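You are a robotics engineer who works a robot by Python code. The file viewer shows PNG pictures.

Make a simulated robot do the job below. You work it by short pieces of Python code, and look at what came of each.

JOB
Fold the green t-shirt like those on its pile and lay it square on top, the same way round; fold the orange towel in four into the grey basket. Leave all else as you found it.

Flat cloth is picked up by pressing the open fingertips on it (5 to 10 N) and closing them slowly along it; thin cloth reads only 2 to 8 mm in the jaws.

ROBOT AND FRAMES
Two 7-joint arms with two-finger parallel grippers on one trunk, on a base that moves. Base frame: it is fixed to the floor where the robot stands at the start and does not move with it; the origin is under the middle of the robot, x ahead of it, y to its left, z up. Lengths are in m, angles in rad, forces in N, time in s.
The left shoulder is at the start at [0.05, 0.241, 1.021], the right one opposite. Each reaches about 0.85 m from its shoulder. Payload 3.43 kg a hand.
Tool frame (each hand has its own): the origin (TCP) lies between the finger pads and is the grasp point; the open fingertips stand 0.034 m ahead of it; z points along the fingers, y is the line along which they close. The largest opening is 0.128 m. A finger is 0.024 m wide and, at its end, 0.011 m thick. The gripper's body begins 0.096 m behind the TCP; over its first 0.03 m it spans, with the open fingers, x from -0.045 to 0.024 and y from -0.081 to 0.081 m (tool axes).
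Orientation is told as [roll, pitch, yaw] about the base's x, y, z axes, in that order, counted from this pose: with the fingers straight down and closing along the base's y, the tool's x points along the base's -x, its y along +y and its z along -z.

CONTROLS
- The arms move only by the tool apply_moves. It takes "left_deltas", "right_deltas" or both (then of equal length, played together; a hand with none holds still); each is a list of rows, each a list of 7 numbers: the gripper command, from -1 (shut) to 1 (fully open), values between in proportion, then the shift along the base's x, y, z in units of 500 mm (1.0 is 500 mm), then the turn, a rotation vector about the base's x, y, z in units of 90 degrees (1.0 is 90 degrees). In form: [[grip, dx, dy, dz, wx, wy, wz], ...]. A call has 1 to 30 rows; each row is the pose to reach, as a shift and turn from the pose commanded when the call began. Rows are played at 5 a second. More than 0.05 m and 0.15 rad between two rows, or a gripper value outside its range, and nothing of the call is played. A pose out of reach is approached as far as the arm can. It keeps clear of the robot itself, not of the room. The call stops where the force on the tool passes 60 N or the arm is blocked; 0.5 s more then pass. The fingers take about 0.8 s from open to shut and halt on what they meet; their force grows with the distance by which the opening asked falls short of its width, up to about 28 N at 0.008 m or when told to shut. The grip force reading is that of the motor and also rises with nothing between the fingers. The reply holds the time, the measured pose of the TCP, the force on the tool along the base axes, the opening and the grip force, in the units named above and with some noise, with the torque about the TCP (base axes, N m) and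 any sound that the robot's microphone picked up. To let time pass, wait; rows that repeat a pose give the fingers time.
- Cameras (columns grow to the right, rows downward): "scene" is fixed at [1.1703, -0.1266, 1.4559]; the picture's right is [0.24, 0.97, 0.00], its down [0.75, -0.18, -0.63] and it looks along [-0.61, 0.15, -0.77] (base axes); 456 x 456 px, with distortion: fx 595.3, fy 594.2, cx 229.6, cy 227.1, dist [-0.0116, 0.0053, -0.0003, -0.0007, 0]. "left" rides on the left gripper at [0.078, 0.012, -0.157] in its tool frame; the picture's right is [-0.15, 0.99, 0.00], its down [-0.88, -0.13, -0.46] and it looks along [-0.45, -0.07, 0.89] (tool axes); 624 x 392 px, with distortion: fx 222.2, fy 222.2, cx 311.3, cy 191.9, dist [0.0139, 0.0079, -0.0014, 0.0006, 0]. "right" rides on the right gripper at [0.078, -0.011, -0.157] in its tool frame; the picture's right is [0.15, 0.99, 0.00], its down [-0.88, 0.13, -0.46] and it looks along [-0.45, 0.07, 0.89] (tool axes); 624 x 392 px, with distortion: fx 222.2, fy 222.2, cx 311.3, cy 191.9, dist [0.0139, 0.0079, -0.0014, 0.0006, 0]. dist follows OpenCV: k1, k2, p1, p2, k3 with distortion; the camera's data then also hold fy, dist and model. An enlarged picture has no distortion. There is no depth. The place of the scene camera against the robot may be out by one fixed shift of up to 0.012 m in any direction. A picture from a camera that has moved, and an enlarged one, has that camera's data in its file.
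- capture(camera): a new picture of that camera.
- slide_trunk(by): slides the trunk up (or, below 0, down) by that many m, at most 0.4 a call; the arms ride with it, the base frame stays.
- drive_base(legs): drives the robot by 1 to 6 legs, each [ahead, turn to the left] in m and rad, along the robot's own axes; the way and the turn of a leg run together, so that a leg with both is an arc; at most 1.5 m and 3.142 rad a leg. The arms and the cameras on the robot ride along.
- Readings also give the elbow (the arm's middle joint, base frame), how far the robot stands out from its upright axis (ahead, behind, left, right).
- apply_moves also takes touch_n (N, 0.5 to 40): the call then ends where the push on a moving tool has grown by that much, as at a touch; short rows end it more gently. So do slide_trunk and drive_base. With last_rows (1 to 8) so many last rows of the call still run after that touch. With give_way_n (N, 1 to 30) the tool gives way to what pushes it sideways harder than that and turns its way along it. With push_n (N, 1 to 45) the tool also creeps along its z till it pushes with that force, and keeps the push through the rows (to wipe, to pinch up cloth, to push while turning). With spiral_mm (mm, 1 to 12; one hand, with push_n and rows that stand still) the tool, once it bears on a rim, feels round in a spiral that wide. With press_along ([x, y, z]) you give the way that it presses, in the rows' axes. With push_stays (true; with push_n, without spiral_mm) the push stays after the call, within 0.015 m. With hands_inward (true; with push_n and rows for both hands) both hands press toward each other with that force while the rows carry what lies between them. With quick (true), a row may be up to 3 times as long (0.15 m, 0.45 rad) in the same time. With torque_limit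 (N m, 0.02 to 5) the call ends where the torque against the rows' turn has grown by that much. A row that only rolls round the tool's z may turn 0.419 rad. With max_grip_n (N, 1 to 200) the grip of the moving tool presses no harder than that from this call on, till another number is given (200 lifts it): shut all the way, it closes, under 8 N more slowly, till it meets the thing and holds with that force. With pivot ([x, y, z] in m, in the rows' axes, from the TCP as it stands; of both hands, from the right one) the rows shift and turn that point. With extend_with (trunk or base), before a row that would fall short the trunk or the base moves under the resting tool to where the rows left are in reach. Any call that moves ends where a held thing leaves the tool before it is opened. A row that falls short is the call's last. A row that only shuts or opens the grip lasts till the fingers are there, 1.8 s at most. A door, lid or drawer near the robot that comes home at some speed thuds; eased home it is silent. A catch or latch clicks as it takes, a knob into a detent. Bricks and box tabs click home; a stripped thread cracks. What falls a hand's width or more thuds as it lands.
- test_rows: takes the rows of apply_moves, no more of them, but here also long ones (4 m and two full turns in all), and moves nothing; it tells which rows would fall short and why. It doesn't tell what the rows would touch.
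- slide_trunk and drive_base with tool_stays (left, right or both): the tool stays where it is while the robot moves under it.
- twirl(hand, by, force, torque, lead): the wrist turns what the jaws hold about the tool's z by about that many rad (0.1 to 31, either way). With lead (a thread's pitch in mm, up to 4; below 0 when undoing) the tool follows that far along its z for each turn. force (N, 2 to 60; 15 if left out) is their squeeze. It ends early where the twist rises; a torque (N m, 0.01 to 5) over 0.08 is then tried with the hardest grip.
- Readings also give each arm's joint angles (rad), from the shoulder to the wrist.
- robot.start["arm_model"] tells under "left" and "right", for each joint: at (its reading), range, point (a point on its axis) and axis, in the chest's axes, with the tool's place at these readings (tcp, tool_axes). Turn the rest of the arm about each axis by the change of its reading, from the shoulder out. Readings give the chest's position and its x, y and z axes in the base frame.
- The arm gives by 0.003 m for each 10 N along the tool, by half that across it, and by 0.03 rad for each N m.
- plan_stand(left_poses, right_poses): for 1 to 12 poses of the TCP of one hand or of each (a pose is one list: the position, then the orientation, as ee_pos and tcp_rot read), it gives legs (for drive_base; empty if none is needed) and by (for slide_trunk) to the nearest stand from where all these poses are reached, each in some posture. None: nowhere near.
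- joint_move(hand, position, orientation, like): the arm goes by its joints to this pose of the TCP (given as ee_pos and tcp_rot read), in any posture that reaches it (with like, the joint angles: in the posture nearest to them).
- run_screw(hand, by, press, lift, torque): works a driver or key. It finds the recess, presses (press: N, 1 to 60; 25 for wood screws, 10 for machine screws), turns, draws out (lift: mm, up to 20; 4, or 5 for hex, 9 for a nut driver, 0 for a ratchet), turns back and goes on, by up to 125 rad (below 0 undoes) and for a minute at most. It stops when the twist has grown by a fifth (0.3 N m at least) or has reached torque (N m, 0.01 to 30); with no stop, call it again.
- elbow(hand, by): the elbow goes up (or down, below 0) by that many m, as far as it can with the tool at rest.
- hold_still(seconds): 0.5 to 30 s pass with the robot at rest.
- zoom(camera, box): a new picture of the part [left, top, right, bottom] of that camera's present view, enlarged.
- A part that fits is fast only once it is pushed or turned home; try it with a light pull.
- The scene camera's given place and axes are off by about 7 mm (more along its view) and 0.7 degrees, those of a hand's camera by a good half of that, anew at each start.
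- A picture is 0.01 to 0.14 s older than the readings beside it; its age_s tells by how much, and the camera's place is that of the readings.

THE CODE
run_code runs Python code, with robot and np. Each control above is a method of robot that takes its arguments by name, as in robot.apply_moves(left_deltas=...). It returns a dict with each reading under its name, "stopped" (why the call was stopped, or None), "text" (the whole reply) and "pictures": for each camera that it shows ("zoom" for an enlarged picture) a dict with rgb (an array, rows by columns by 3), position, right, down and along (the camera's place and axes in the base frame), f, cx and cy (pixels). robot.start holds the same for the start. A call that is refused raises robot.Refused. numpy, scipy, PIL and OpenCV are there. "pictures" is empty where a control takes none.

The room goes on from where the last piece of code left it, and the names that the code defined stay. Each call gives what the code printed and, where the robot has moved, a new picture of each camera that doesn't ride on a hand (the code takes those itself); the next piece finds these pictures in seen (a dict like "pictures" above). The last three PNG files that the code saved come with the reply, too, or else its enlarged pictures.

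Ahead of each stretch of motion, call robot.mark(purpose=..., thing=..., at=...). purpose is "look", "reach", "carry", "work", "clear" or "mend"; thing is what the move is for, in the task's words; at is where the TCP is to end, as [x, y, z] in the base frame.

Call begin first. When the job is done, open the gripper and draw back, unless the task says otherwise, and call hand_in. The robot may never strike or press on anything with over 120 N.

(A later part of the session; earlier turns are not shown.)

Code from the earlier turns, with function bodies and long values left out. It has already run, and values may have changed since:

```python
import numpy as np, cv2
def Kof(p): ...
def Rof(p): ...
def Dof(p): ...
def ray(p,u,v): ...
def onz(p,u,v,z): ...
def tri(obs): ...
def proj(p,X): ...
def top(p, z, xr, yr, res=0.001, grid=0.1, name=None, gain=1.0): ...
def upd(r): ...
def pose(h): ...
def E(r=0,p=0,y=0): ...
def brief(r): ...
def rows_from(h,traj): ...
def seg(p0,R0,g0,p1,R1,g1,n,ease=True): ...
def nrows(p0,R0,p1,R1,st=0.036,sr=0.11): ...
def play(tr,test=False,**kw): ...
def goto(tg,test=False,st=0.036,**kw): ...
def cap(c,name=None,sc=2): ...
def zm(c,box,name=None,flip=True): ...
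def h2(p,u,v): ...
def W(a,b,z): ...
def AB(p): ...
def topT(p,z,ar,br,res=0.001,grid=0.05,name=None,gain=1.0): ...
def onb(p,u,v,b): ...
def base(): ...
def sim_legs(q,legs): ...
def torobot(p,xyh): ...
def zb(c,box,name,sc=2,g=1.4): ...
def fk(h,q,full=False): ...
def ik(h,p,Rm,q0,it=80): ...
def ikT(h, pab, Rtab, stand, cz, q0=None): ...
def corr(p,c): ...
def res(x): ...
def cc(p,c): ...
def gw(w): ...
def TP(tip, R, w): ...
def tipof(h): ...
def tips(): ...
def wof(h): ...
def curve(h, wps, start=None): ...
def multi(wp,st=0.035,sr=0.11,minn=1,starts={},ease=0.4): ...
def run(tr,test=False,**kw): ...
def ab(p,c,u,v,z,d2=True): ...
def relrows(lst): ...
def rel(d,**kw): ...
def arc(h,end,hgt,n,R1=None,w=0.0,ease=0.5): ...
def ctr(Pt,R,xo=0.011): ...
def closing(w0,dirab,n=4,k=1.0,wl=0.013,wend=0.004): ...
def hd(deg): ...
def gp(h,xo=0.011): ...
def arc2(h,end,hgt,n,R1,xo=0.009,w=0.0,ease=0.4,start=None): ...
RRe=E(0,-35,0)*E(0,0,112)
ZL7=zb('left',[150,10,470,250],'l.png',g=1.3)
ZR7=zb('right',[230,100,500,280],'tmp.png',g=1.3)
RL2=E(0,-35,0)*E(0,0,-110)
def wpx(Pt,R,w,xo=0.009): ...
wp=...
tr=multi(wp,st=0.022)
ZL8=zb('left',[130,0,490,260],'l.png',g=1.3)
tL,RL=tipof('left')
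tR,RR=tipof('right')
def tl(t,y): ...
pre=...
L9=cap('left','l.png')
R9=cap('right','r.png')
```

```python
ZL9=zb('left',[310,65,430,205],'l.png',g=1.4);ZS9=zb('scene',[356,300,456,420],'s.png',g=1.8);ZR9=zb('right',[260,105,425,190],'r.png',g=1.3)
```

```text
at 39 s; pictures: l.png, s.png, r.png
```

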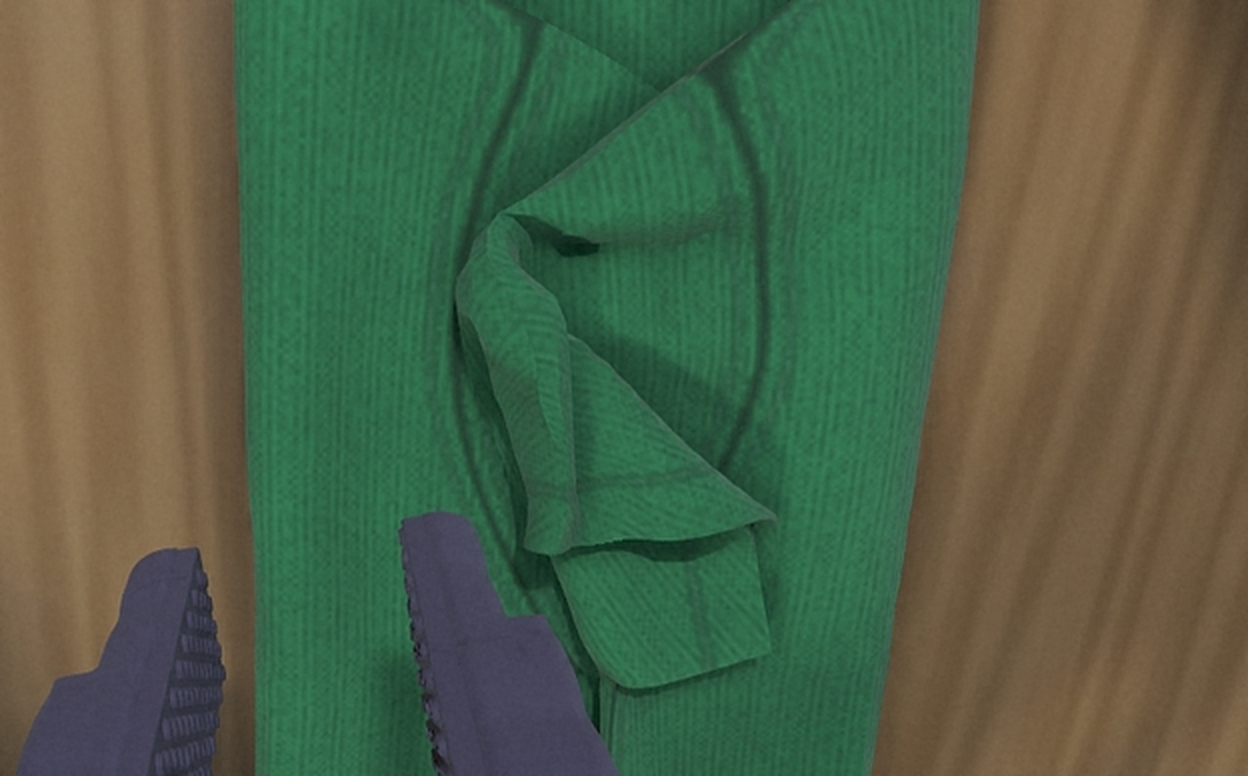

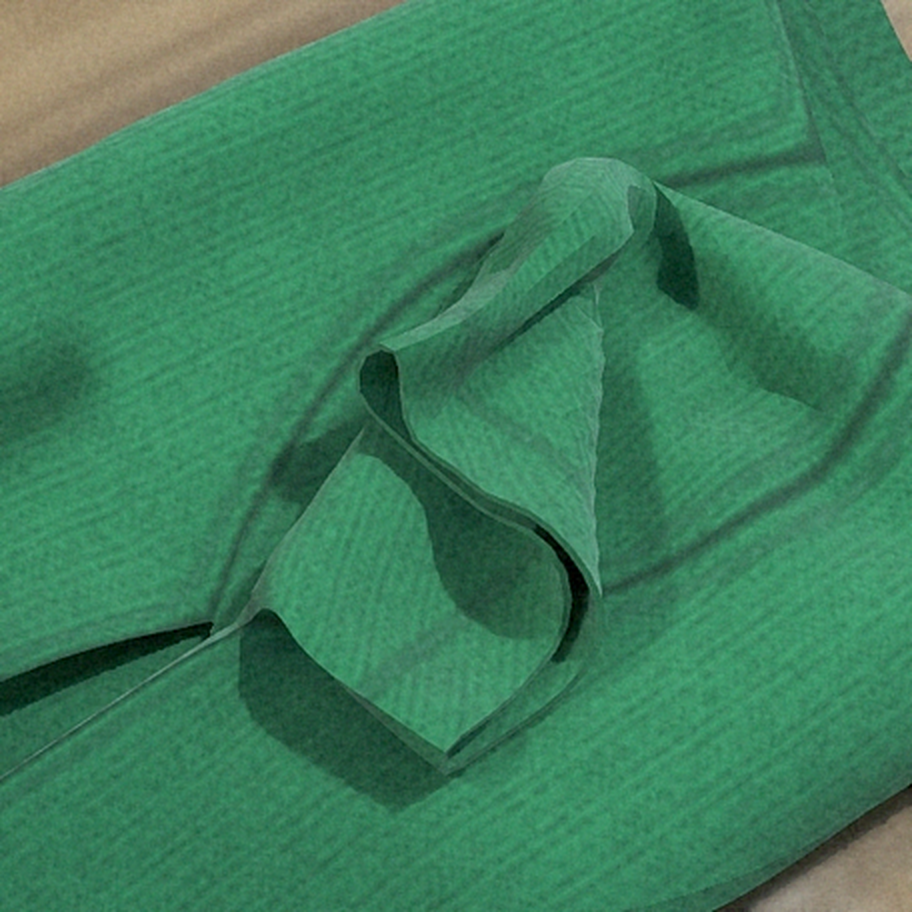

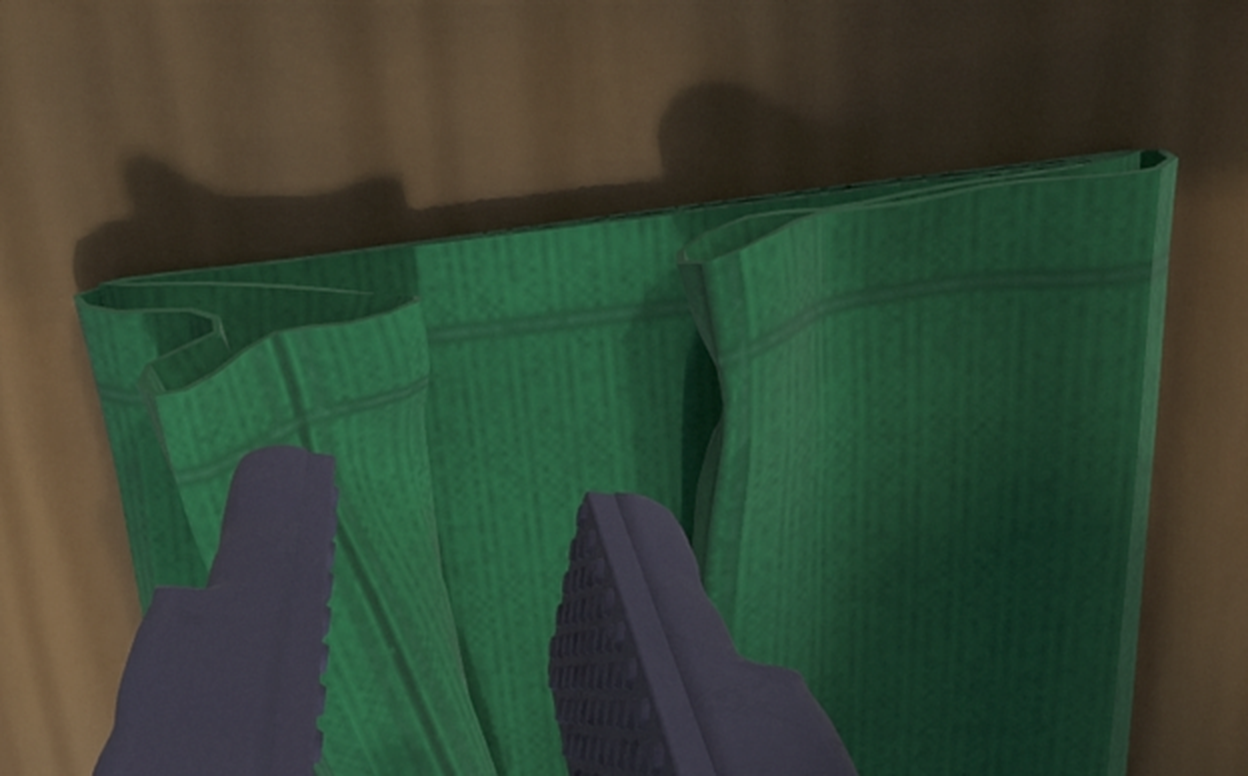

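```python
def t2(obs):
    x,e=tri([h2(cc(p,c),u,v) for p,c,u,v in obs]);return np.round(AB(x),4),np.round(e,4)
for k,(l,s) in {'lowcorner':((770,652),(448,755)),'ridge end':((553,553),(385,347)),'tip':((775,520),(600,590)),'knee':((505,213),(610,160)),'shseam':((712,63),(912,305)),'pit':((600,680),(247,625))}.items():
    print(k,t2([(ZL9,'left',*l),(ZS9,'scene',*s)]))
topT(cc(L9,'left'),0.786,(0.2,0.5),(-0.35,0.0),0.0004,name='a.png',gain=1.5);
topT(cc(R9,'right'),0.786,(0.2,0.5),(-0.55,-0.25),0.0004,name='b.png',gain=1.5);
```

```text
lowcorner (array([ 0.3684, -0.2134,  0.808 ]), array([0.0018, 0.0018]))
ridge end (array([ 0.3117, -0.1826,  0.8166]), array([0.0027, 0.0027]))
tip (array([ 0.3605, -0.1784,  0.8157]), array([0.0027, 0.0027]))
knee (array([ 0.2987, -0.117 ,  0.8033]), array([0.006, 0.006]))
shseam (array([ 0.3408, -0.0903,  0.8011]), array([0.0035, 0.0035]))
pit (array([ 0.3327, -0.2232,  0.7964]), array([0.0008, 0.0008]))
at 39 s; pictures: a.png, b.png
```

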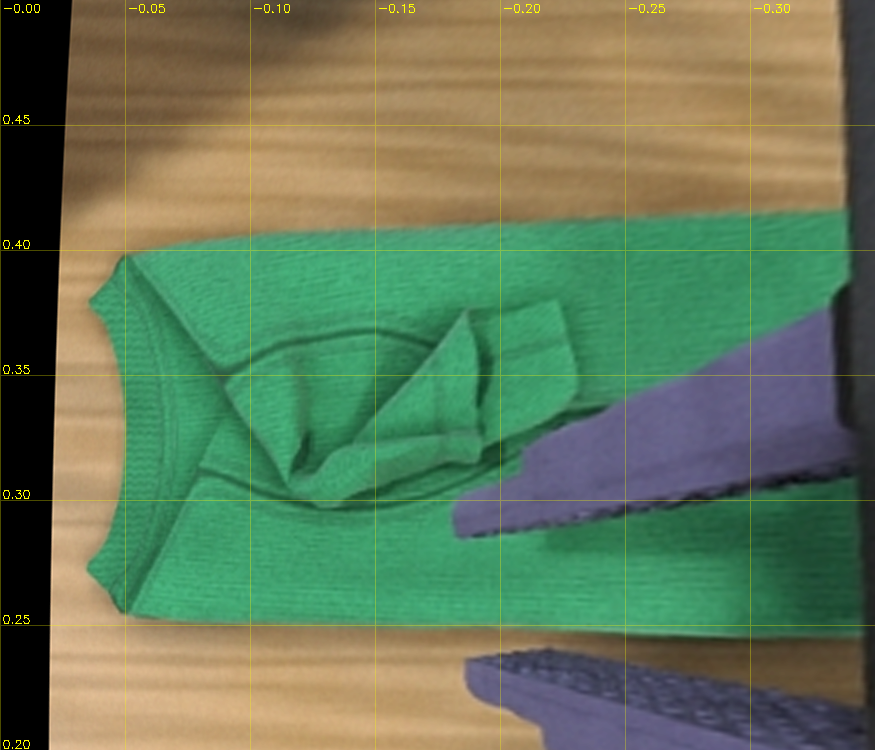

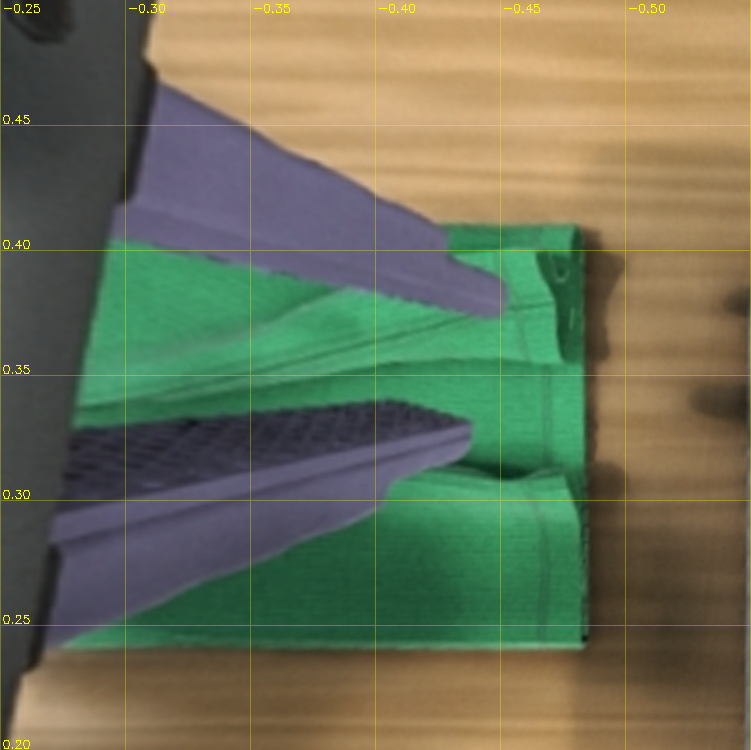

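```python
RLh=E(0,-35,1);RRh=E(0,0,181)
wp={'left':[((0.262,-0.33,0.875),E(0,-22,-35),0.036),((0.271,-0.45,0.84),RLh,0.038),((0.271,-0.456,0.812),RLh,0.038)],
    'right':[((0.385,-0.458,0.862),E(0,0,140),0.034),((0.39,-0.456,0.835),RRh,0.038),((0.39,-0.456,0.810),RRh,0.038)]}
trH=multi(wp);print(len(trH['left']))
RLh2=E(0,-46,1);RRh2=E(0,-30,0)*E(0,0,181)
a1=arc2('left',(0.272,-0.108,0.80),0.14,10,RLh2,xo=0,start=(np.array([0.271,-0.44,0.792]),RLh))
a2=arc2('right',(0.388,-0.108,0.80),0.14,10,RRh2,xo=0,start=(np.array([0.39,-0.44,0.786]),RRh))
a1.append(TP((0.272,-0.05,0.80),RLh2,0.03));a2.append(TP((0.388,-0.05,0.80),RRh2,0.03))
run({'left':trH['left']+a1,'right':trH['right']+a2},True)
```

```text
18
left hand would fall short: row 16, 17, 18, 19 (row 16: the arm would meet the robot's body; short by 0.015 m and 0.087 rad; another posture of the arm reaches the last pose; with extend_with the robot looks for a place from which the rows are in reach)
right hand would fall short: row 27, 28, 29 (row 27: the arm would meet the robot's body; short by 0.025 m and 0.035 rad; no clear posture reaches the last pose from here; with extend_with the robot looks for a place from which the rows are in reach)
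at 39 s; pictures: scene
```

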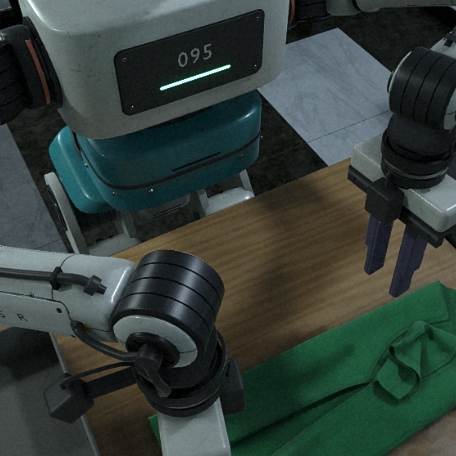

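```python
def tst(tr):
    a={h+'_deltas':rows_from(h,t) for h,t in tr.items()}
    return robot.test_rows(**a)['text']
def short(s): return s.replace('with extend_with the robot looks for a place from which the rows are in reach','')[:230]
for yaw,pit in [(0,10),(0,20),(0,28),(-15,25),(-15,35),(-30,25),(-30,35)]:
    R=E(0,-pit,yaw)
    tr={'left':[TP((0.262,-0.33,0.875),R,0.036),TP((0.271,-0.456,0.792),R,0.036)],'right':[TP((0.385,-0.458,0.862),E(0,0,140),0.034),TP((0.39,-0.456,0.786),RRh,0.038)]}
    print(yaw,pit,short(tst(tr)))
for pit,roll in [(20,0),(25,10),(30,15),(20,20),(30,25),(15,30)]:
    R=E(-roll,0,0)*E(0,-pit,0)*E(0,0,181);RLx=E(0,-pit-18,0)
    print(pit,roll,np.round(R.apply([0,0,0.27]),2),end=' ')
    tr={'left':[TP((0.27,-0.15,0.875),RLx,0.036),TP((0.272,-0.108,0.80),RLx,0.036),TP((0.272,-0.06,0.80),RLx,0.036)],'right':[TP((0.385,-0.458,0.862),E(0,0,140),0.034),TP((0.388,-0.108,0.80),R,0.038),TP((0.388,-0.06,0.80),R,0.038)]}
    print(short(tst(tr)))
```

```text
0 10 left hand would fall short: row 2 (row 2: the arm would meet the robot's body; short by 0.05 m and 0.0 rad; no clear posture reaches the last pose from here; it does with the tool turned by [-0.244, -0.07, -0.052] rad about the ba
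0 20 left hand would fall short: row 2 (row 2: the arm would meet the robot's body; short by 0.04 m and 0.0 rad; no clear posture reaches the last pose from here; it does with the tool turned by [-0.244, -0.052, -0.087] rad about the b
0 28 left hand would fall short: row 2 (row 2: the arm would meet the robot's body; short by 0.04 m and 0.0 rad; no clear posture reaches the last pose from here; it does with the tool turned by [-0.227, -0.052, -0.122] rad about the b
-15 25 every row is in reach
-15 35 every row is in reach
-30 25 every row is in reach
-30 35 every row is in reach
20 0 [-0.09  0.    0.25] right hand would fall short: row 2, 3 (row 2: the arm would meet the robot's body; short by 0.033 m and 0.07 rad; no clear posture reaches the last pose from here; )
25 10 [-0.11  0.04  0.24] right hand would fall short: row 2, 3 (row 2: the arm would meet the robot's body; short by 0.069 m and 0.157 rad; no clear posture reaches the last pose from here; )
30 15 [-0.14  0.06  0.23] right hand would fall short: row 2, 3 (row 2: the arm would meet the robot's body; short by 0.08 m and 0.209 rad; no clear posture reaches the last pose from here; )
20 20 [-0.09  0.09  0.24] right hand would fall short: row 2, 3 (row 2: the arm would meet the robot's body; short by 0.125 m and 0.314 rad; no clear posture reaches the last pose from here; )
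30 25 [-0.14  0.1   0.21] right hand would fall short: row 2, 3 (row 2: the arm would meet the robot's body; short by 0.12 m and 0.349 rad; no clear posture reaches the last pose from here; )
15 30 [-0.07  0.13  0.23] right hand would fall short: row 2, 3 (row 2: the arm would meet the robot's body; short by 0.172 m and 0.454 rad; no clear posture reaches the last pose from here; )
at 39 s; pictures: scene
```

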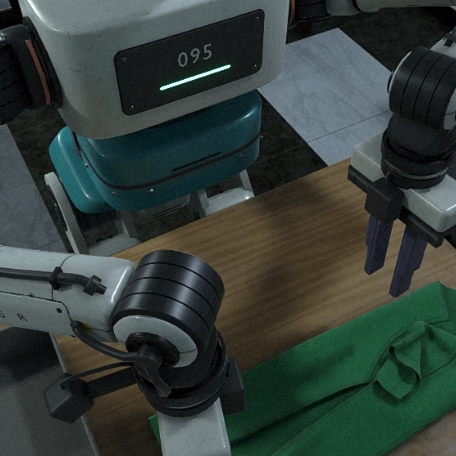

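```python
for pit,roll in [(20,10),(20,18),(25,15),(25,22),(30,15),(30,22)]:
    R=E(roll,0,0)*E(0,-pit,0)*E(0,0,181);RLx=E(-20,0,0)*E(0,-30,0)
    print(pit,roll,np.round(R.apply([0,0,0.27]),2),end=' ')
    tr={'left':[TP((0.27,-0.15,0.875),RLx,0.036),TP((0.272,-0.108,0.80),RLx,0.036),TP((0.272,-0.06,0.80),RLx,0.036)],'right':[TP((0.385,-0.458,0.862),E(0,0,140),0.034),TP((0.388,-0.108,0.80),R,0.038),TP((0.388,-0.06,0.80),R,0.038)]}
    print(short(tst(tr)))
```

```text
20 10 [-0.09 -0.04  0.25] right hand would fall short: row 3 (row 3: the arm would meet the robot's body; short by 0.029 m and 0.0 rad; no clear posture reaches the last pose from here; it does with the base 0.2 m ahead and 0.0 to the left; )
20 18 [-0.09 -0.08  0.24] every row is in reach
25 15 [-0.11 -0.06  0.24] every row is in reach
25 22 [-0.11 -0.09  0.23] every row is in reach
30 15 [-0.14 -0.06  0.23] every row is in reach
30 22 [-0.14 -0.09  0.22] every row is in reach
at 39 s; pictures: scene
```

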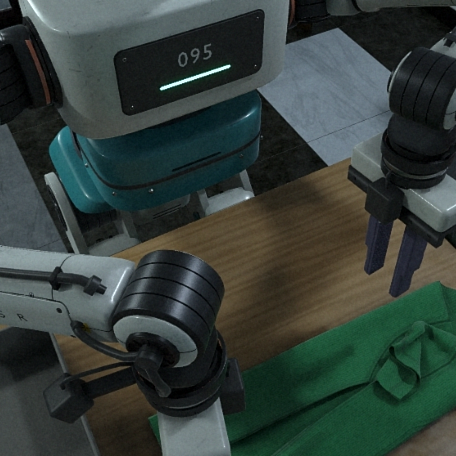

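```python
RLh=E(0,-26,-16);RRh=E(0,0,181)
wp={'left':[((0.264,-0.33,0.875),E(0,-17,-42),0.036),((0.275,-0.452,0.842),RLh,0.038),((0.275,-0.4585,0.815),RLh,0.038)],
    'right':[((0.385,-0.458,0.862),E(0,0,140),0.034),((0.391,-0.456,0.835),RRh,0.038),((0.391,-0.456,0.812),RRh,0.038)]}
trH=multi(wp);print(len(trH['left']));t=tst(trH);print(t)
if 'every row' in t:
    robot.mark(purpose='reach',thing='green t-shirt: both hem corners',at=list(trH['left'][-1][0]))
    r=run(trH)
    L10=cap('left','l.png');R10=cap('right','r.png')
```

```text
18
every row is in reach
t 42.8 stopped None
  left [ 0.8957 -0.1201  0.8458] [  0.3 -26.4  -1.8] F [0.1, -0.4, -0.8] w 0.0377 ff 0.1
  right [ 1.0222 -0.0879  0.8454] [ 0.000e+00  1.000e-01 -1.643e+02] F [-0.7, 0.6, 0.4] w 0.0368 ff 0.0
   ["left joints allow a turn about the tool's z of: [0.873, -1.745]", "right joints allow a turn about the tool's z of: [5.585, -0.349]", 'robot x, y, heading: [0.4053, -0.058, 0.279]']
  tip left [ 0.2747 -0.4588  0.8153] [  0.3 -26.4 -16.3]
  tip right [ 0.3907 -0.4552  0.8114] [ 0.000e+00  1.000e-01 -1.788e+02]
at 43 s; pictures: scene, l.png, r.png
```

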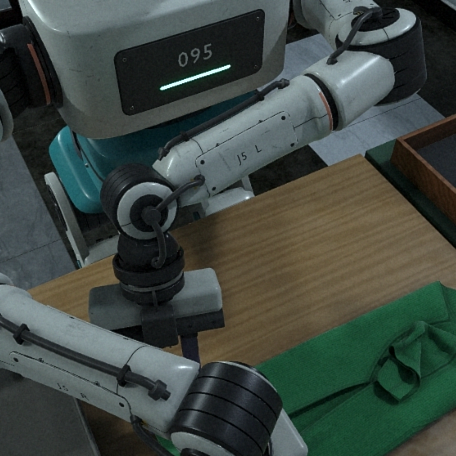

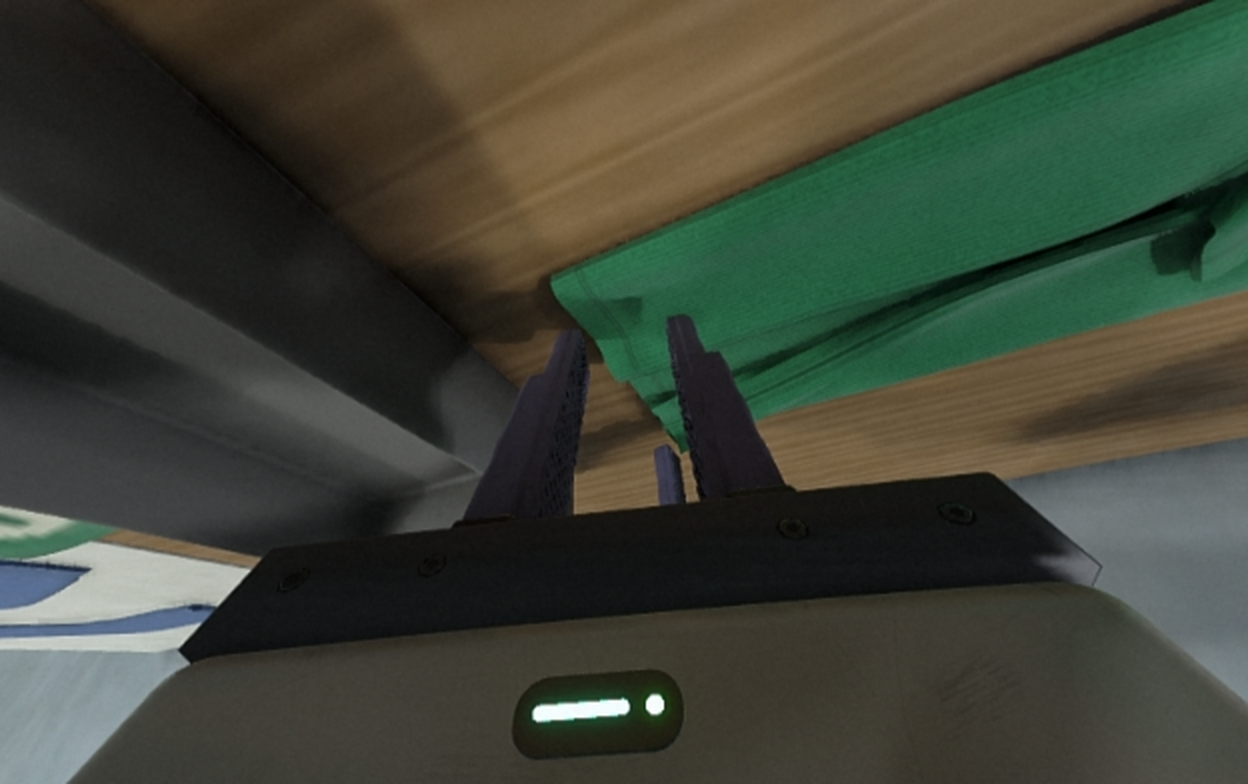

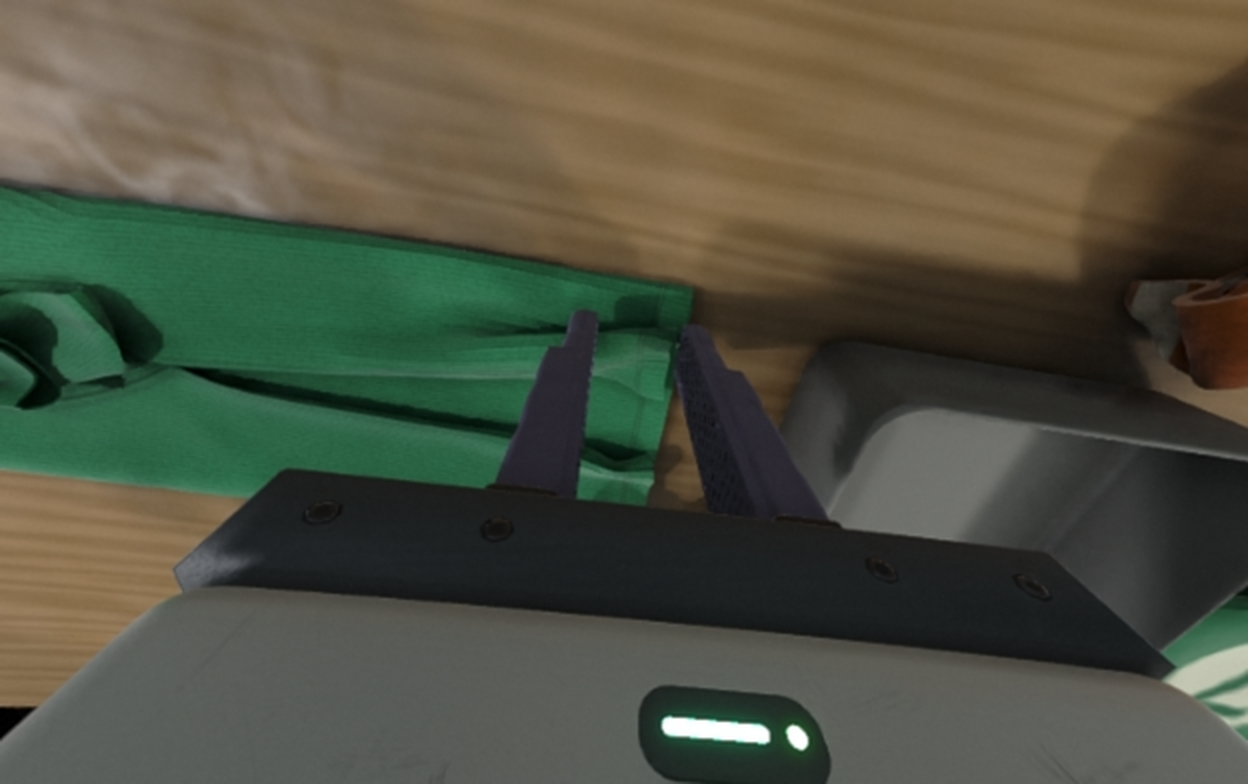

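```python
print(ab(L10,'left',551,280,0.786),ab(R10,'right',693,288,0.786),ab(R10,'right',646,503,0.784),ab(R10,'right',300,219,0.786),ab(R10,'right',0,184,0.786))
for h in ['left','right']:
    t,R=tipof(h);print(h,[np.round(t+R.apply([-0.011,s*0.020,0]),4) for s in (1,-1)])
print('fingers',ab(R10,'right',598,312,0.8114),ab(R10,'right',684,326,0.8114),ab(L10,'left',579,331,0.8104),ab(L10,'left',669,317,0.8104))
```

```text
[ 0.2458 -0.4818  0.786 ] [ 0.4142 -0.4823  0.786 ] [ 0.2728 -0.4864  0.784 ] [ 0.4145 -0.2986  0.786 ] [ 0.4054 -0.1807  0.786 ]
left [array([ 0.2708, -0.4368,  0.8105]), array([ 0.2597, -0.4752,  0.8104])]
right [array([ 0.4021, -0.475 ,  0.8114]), array([ 0.4013, -0.435 ,  0.8114])]
fingers [ 0.4028 -0.4381  0.8114] [ 0.4028 -0.4773  0.8114] [ 0.2598 -0.4745  0.8104] [ 0.2705 -0.4343  0.8104]
at 43 s; pictures: none, as the robot has not moved
```

```python
robot.mark(purpose='work',thing='green t-shirt: pinch both hem corners',at=list(W(0.265,-0.44,0.822)))
r=rel({'left':[(0.038,0,0.001,-0.009),(0.038,0,0.002,-0.016)]+[(0.038,0,0.002,-0.020)]*4,'right':[(0.038,0,0.001,-0.008),(0.038,0,0.003,-0.014)]+[(0.038,0,0.003,-0.018)]*4},push_n=9,press_along=[0,0,-1])
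print(r['left_mean force'],r['right_mean force'])
if r['left_ft_force'][2]>5 and r['right_ft_force'][2]>5:
    r=rel({'left':closing(0.038,hd(74),wl=0.016,wend=0.007),'right':closing(0.038,hd(91),wl=0.016,wend=0.007)},push_n=8,press_along=[0,0,-1])
zb('left',[250,110,390,240],'l.png',g=2);zb('right',[250,110,390,240],'r.png',g=1.8);
```

```text
t 44.1 stopped None
  left [ 0.8958 -0.1174  0.8193] [  0.  -26.8  -1.6] F [-0.8, 0.9, 10.4] w 0.0374 ff 0.0
  right [ 1.0213 -0.085   0.8191] [-1.000e-01  4.000e-01 -1.644e+02] F [0.7, 0.0, 8.9] w 0.0368 ff 0.3
   ["left joints allow a turn about the tool's z of: [0.873, -1.745]", "right joints allow a turn about the tool's z of: [5.411, -0.524]", 'robot x, y, heading: [0.4053, -0.058, 0.279]']
  tip left [ 0.2756 -0.4564  0.789 ] [  0.  -26.8 -16.1]
  tip right [ 0.3908 -0.4521  0.7851] [-1.000e-01  4.000e-01 -1.789e+02]
[-0.94, 1.02, 11.45] [0.76, 0.19, 7.36]
t 45.7 stopped None
  left [ 0.8956 -0.1037  0.8195] [ -0.5 -26.6  -1.6] F [-1.0, -2.7, 9.6] w 0.0078 ff 6.4
  right [ 1.0174 -0.0709  0.8192] [  -0.3    0.5 -164.5] F [-0.4, -1.4, 8.0] w 0.0078 ff 5.8
   ["left joints allow a turn about the tool's z of: [4.363, -1.745]", "right joints allow a turn about the tool's z of: [5.411, -0.524]", 'robot x, y, heading: [0.4053, -0.058, 0.279]']
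  tip left [ 0.2787 -0.4433  0.7891] [ -0.5 -26.6 -16.1]
  tip right [ 0.3906 -0.4374  0.7852] [  -0.3    0.5 -179. ]
at 46 s; pictures: scene, l.png, r.png
```

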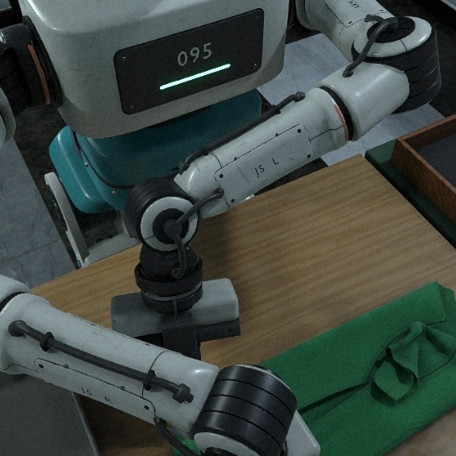

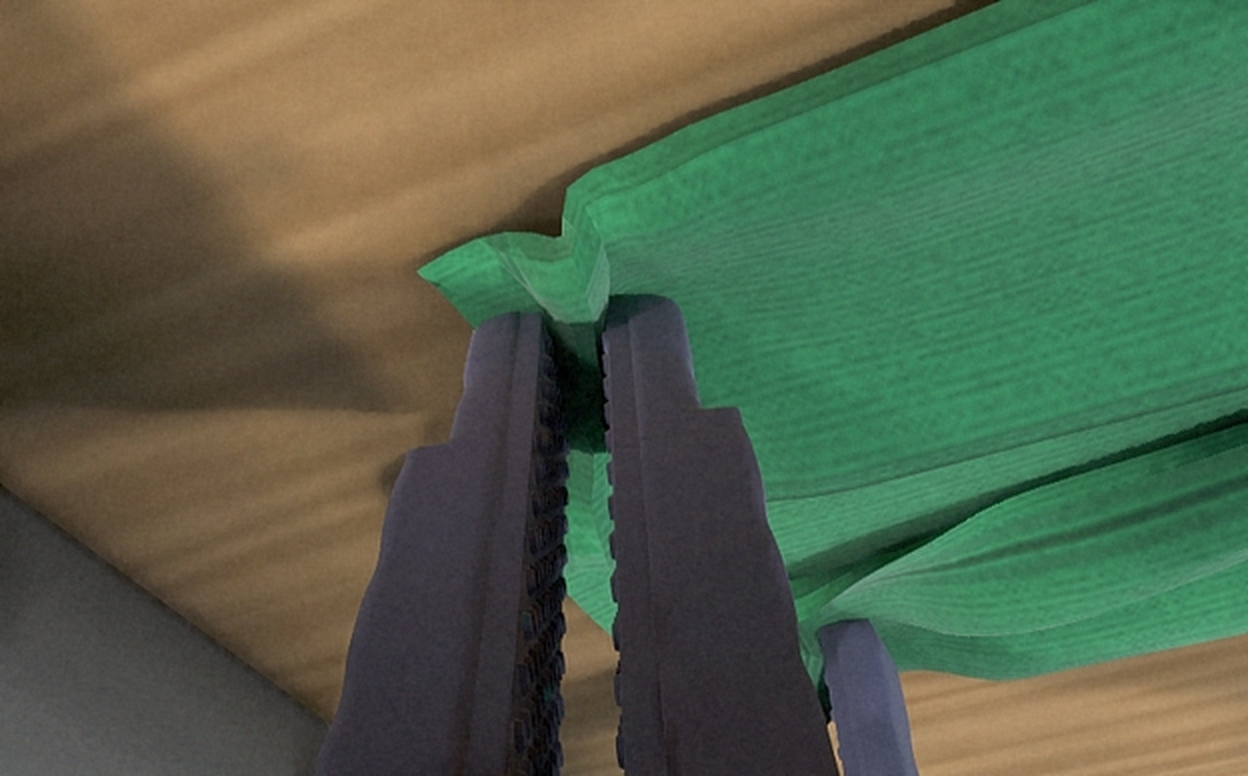

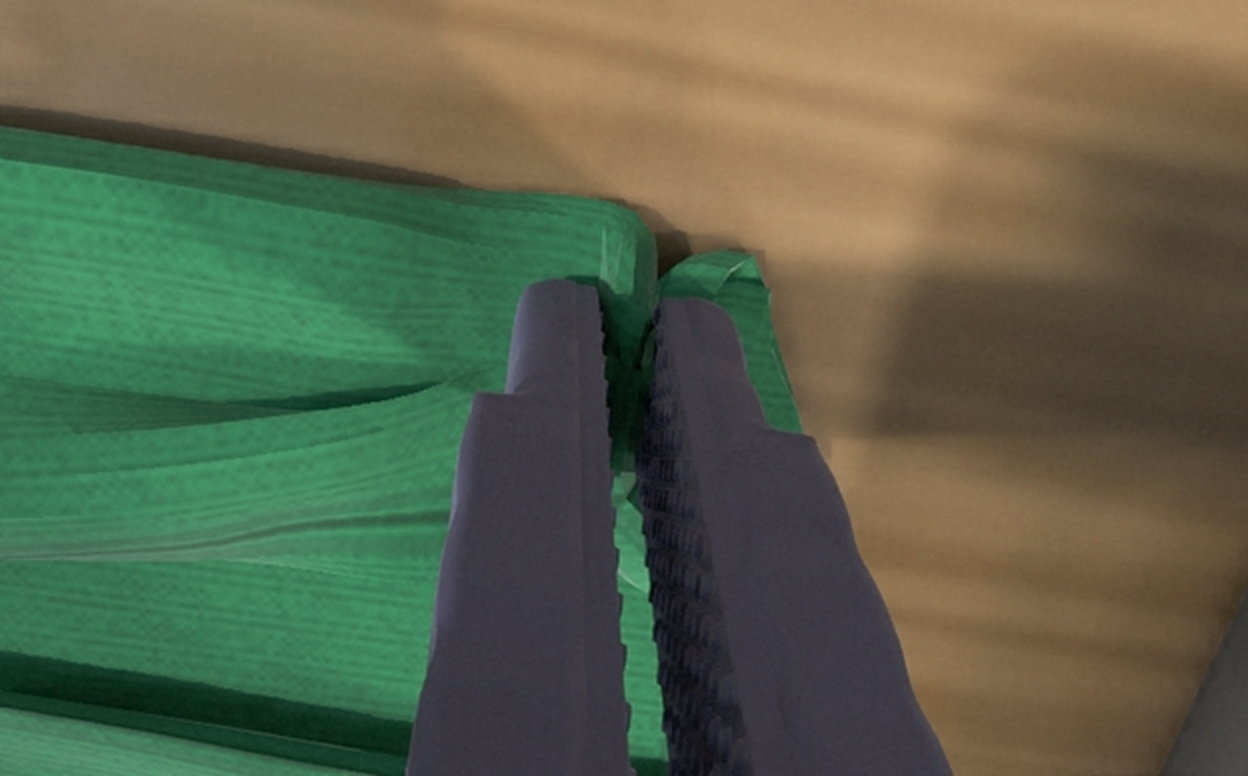

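```python
RLh2=E(-18,0,0)*E(0,-28,8);RRh2=E(6,0,0)*E(0,-25,0)*E(0,0,181)
tr={'left':arc2('left',(0.267,-0.111,0.801),0.14,20,RLh2,xo=0.009),'right':arc2('right',(0.387,-0.113,0.802),0.14,20,RRh2,xo=0.0)}
t=tst(tr);print(t)
if 'every row' in t:
    robot.mark(purpose='work',thing='green t-shirt: fold the hem up to the collar',at=list(tr['left'][-1][0]))
    r=run(tr)
    L11=cap('left','l.png');R11=cap('right','r.png');Sc11=cap('scene','s.png')
```

```text
every row is in reach
t 50.3 stopped None
  left [0.8064 0.2237 0.8302] [-18.9 -23.9  31.1] F [-0.5, 0.4, 2.3] w 0.0043 ff 27.9
  right [0.9194 0.2368 0.8298] [  -6.3   24.8 -167.1] F [-1.2, 3.1, 7.0] w 0.0069 ff 2.9
   ["left joints allow a turn about the tool's z of: [3.491, -1.571]", "right joints allow a turn about the tool's z of: [4.887, -1.047]", 'robot x, y, heading: [0.4053, -0.058, 0.279]']
  tip left [ 0.2754 -0.1063  0.8008] [-18.9 -23.9  16.6]
  tip right [ 0.3867 -0.1118  0.7991] [ -6.3  24.8 178.4]
at 52 s; pictures: scene, l.png, r.png, s.png
```

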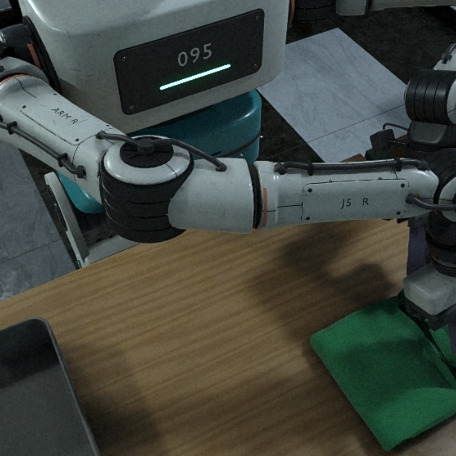

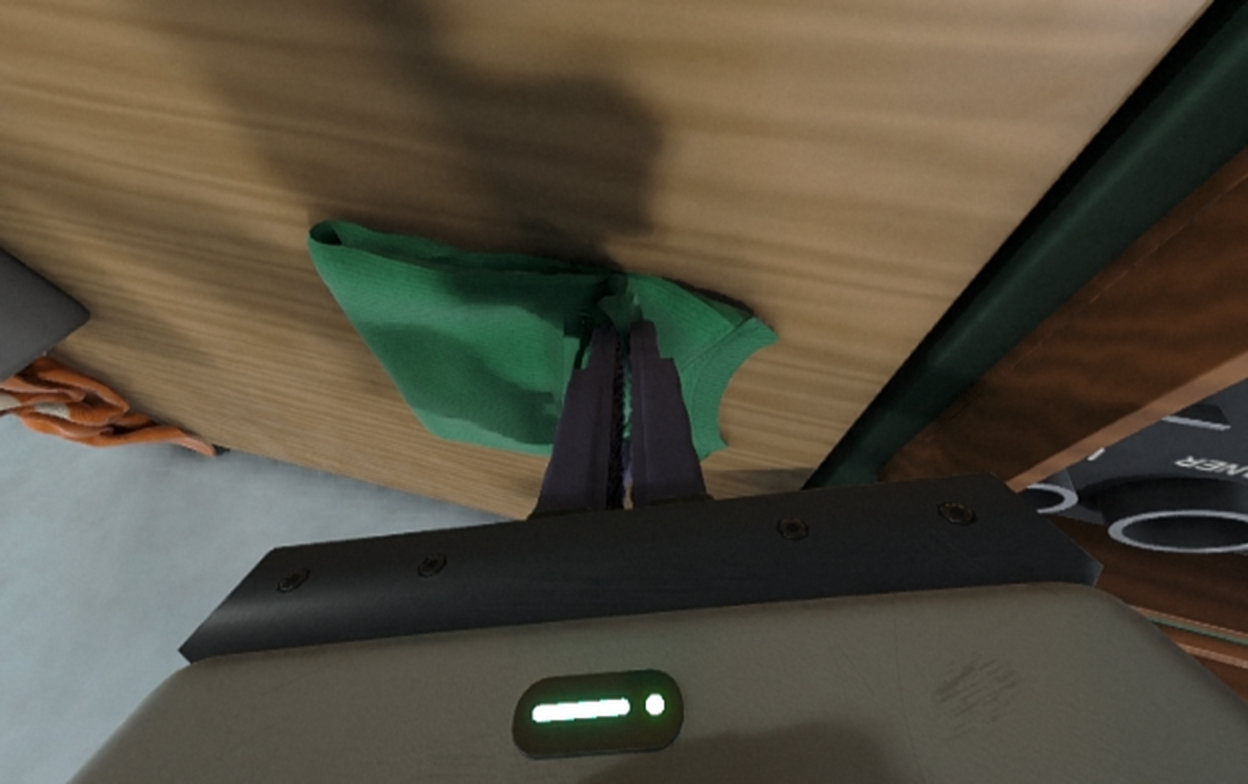

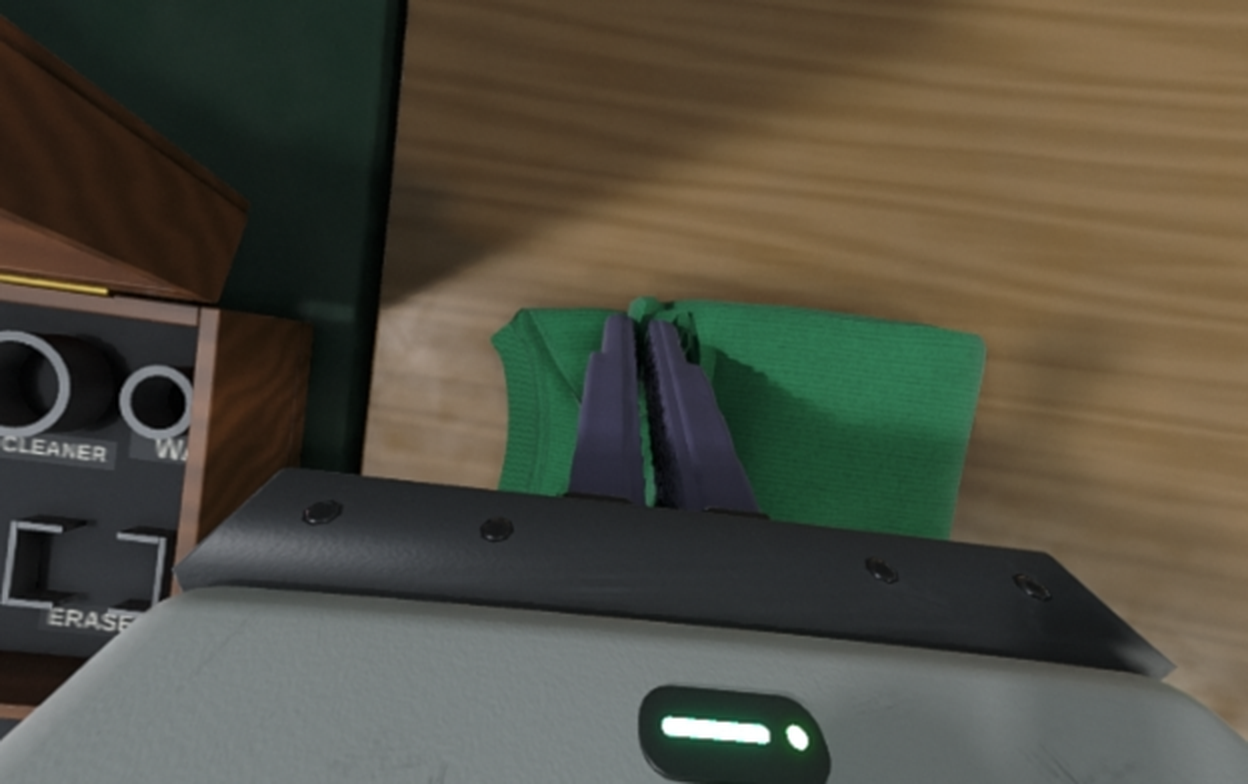

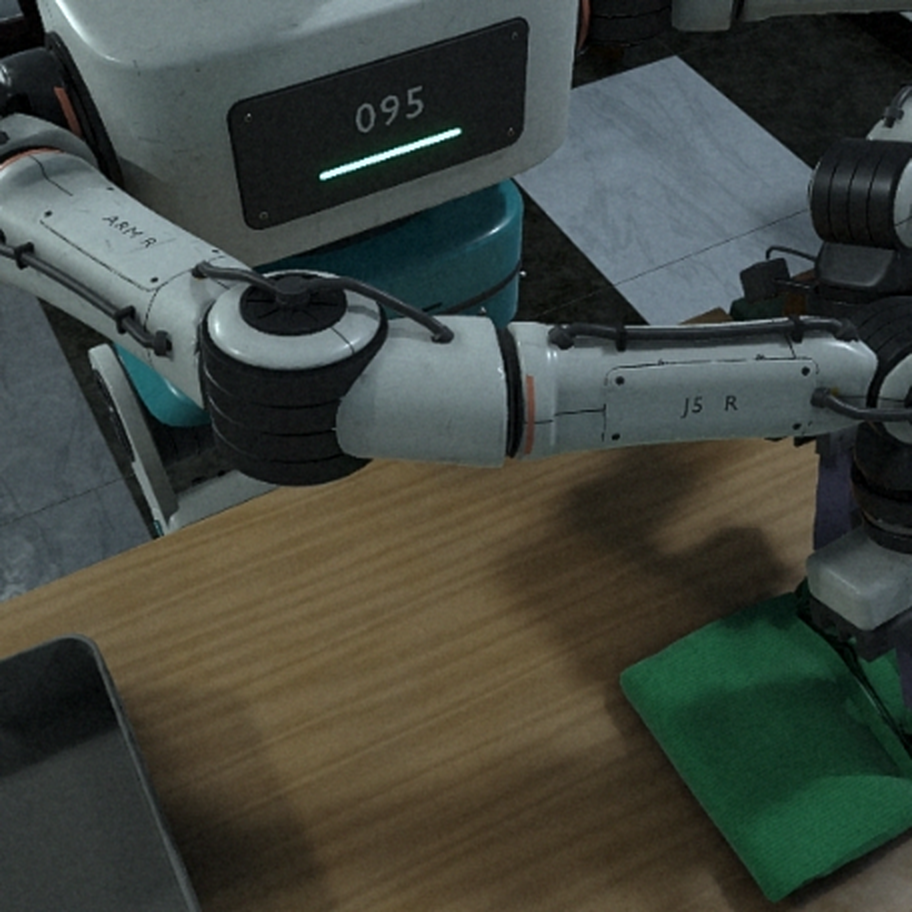

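```python
print(t2([(L11,'left',308,235),(Sc11,'scene',620,680)]),t2([(R11,'right',985,341),(Sc11,'scene',772,900),(L11,'left',433,436)]))
print('collar',ab(L11,'left',778,340,0.783),ab(R11,'right',491,341,0.783),t2([(L11,'left',726,445),(R11,'right',491,341)]))
topT(cc(R11,'right'),0.795,(0.2,0.5),(-0.35,0.0),0.0004,name='a.png',gain=1.5);zb('left',[140,90,400,240],'l.png',g=1.8);zb('right',[270,130,390,230],'r.png',g=1.6);
```

```text
(array([ 0.247 , -0.2598,  0.7949]), array([0.0005, 0.0005])) (array([ 0.4092, -0.2584,  0.8069]), array([0.0018, 0.0073, 0.0087]))
collar [ 0.2694 -0.0381  0.783 ] [ 0.3777 -0.0418  0.783 ] (array([ 0.3778, -0.0406,  0.7806]), array([0.0003, 0.0003]))
at 52 s; pictures: a.png, l.png, r.png
```

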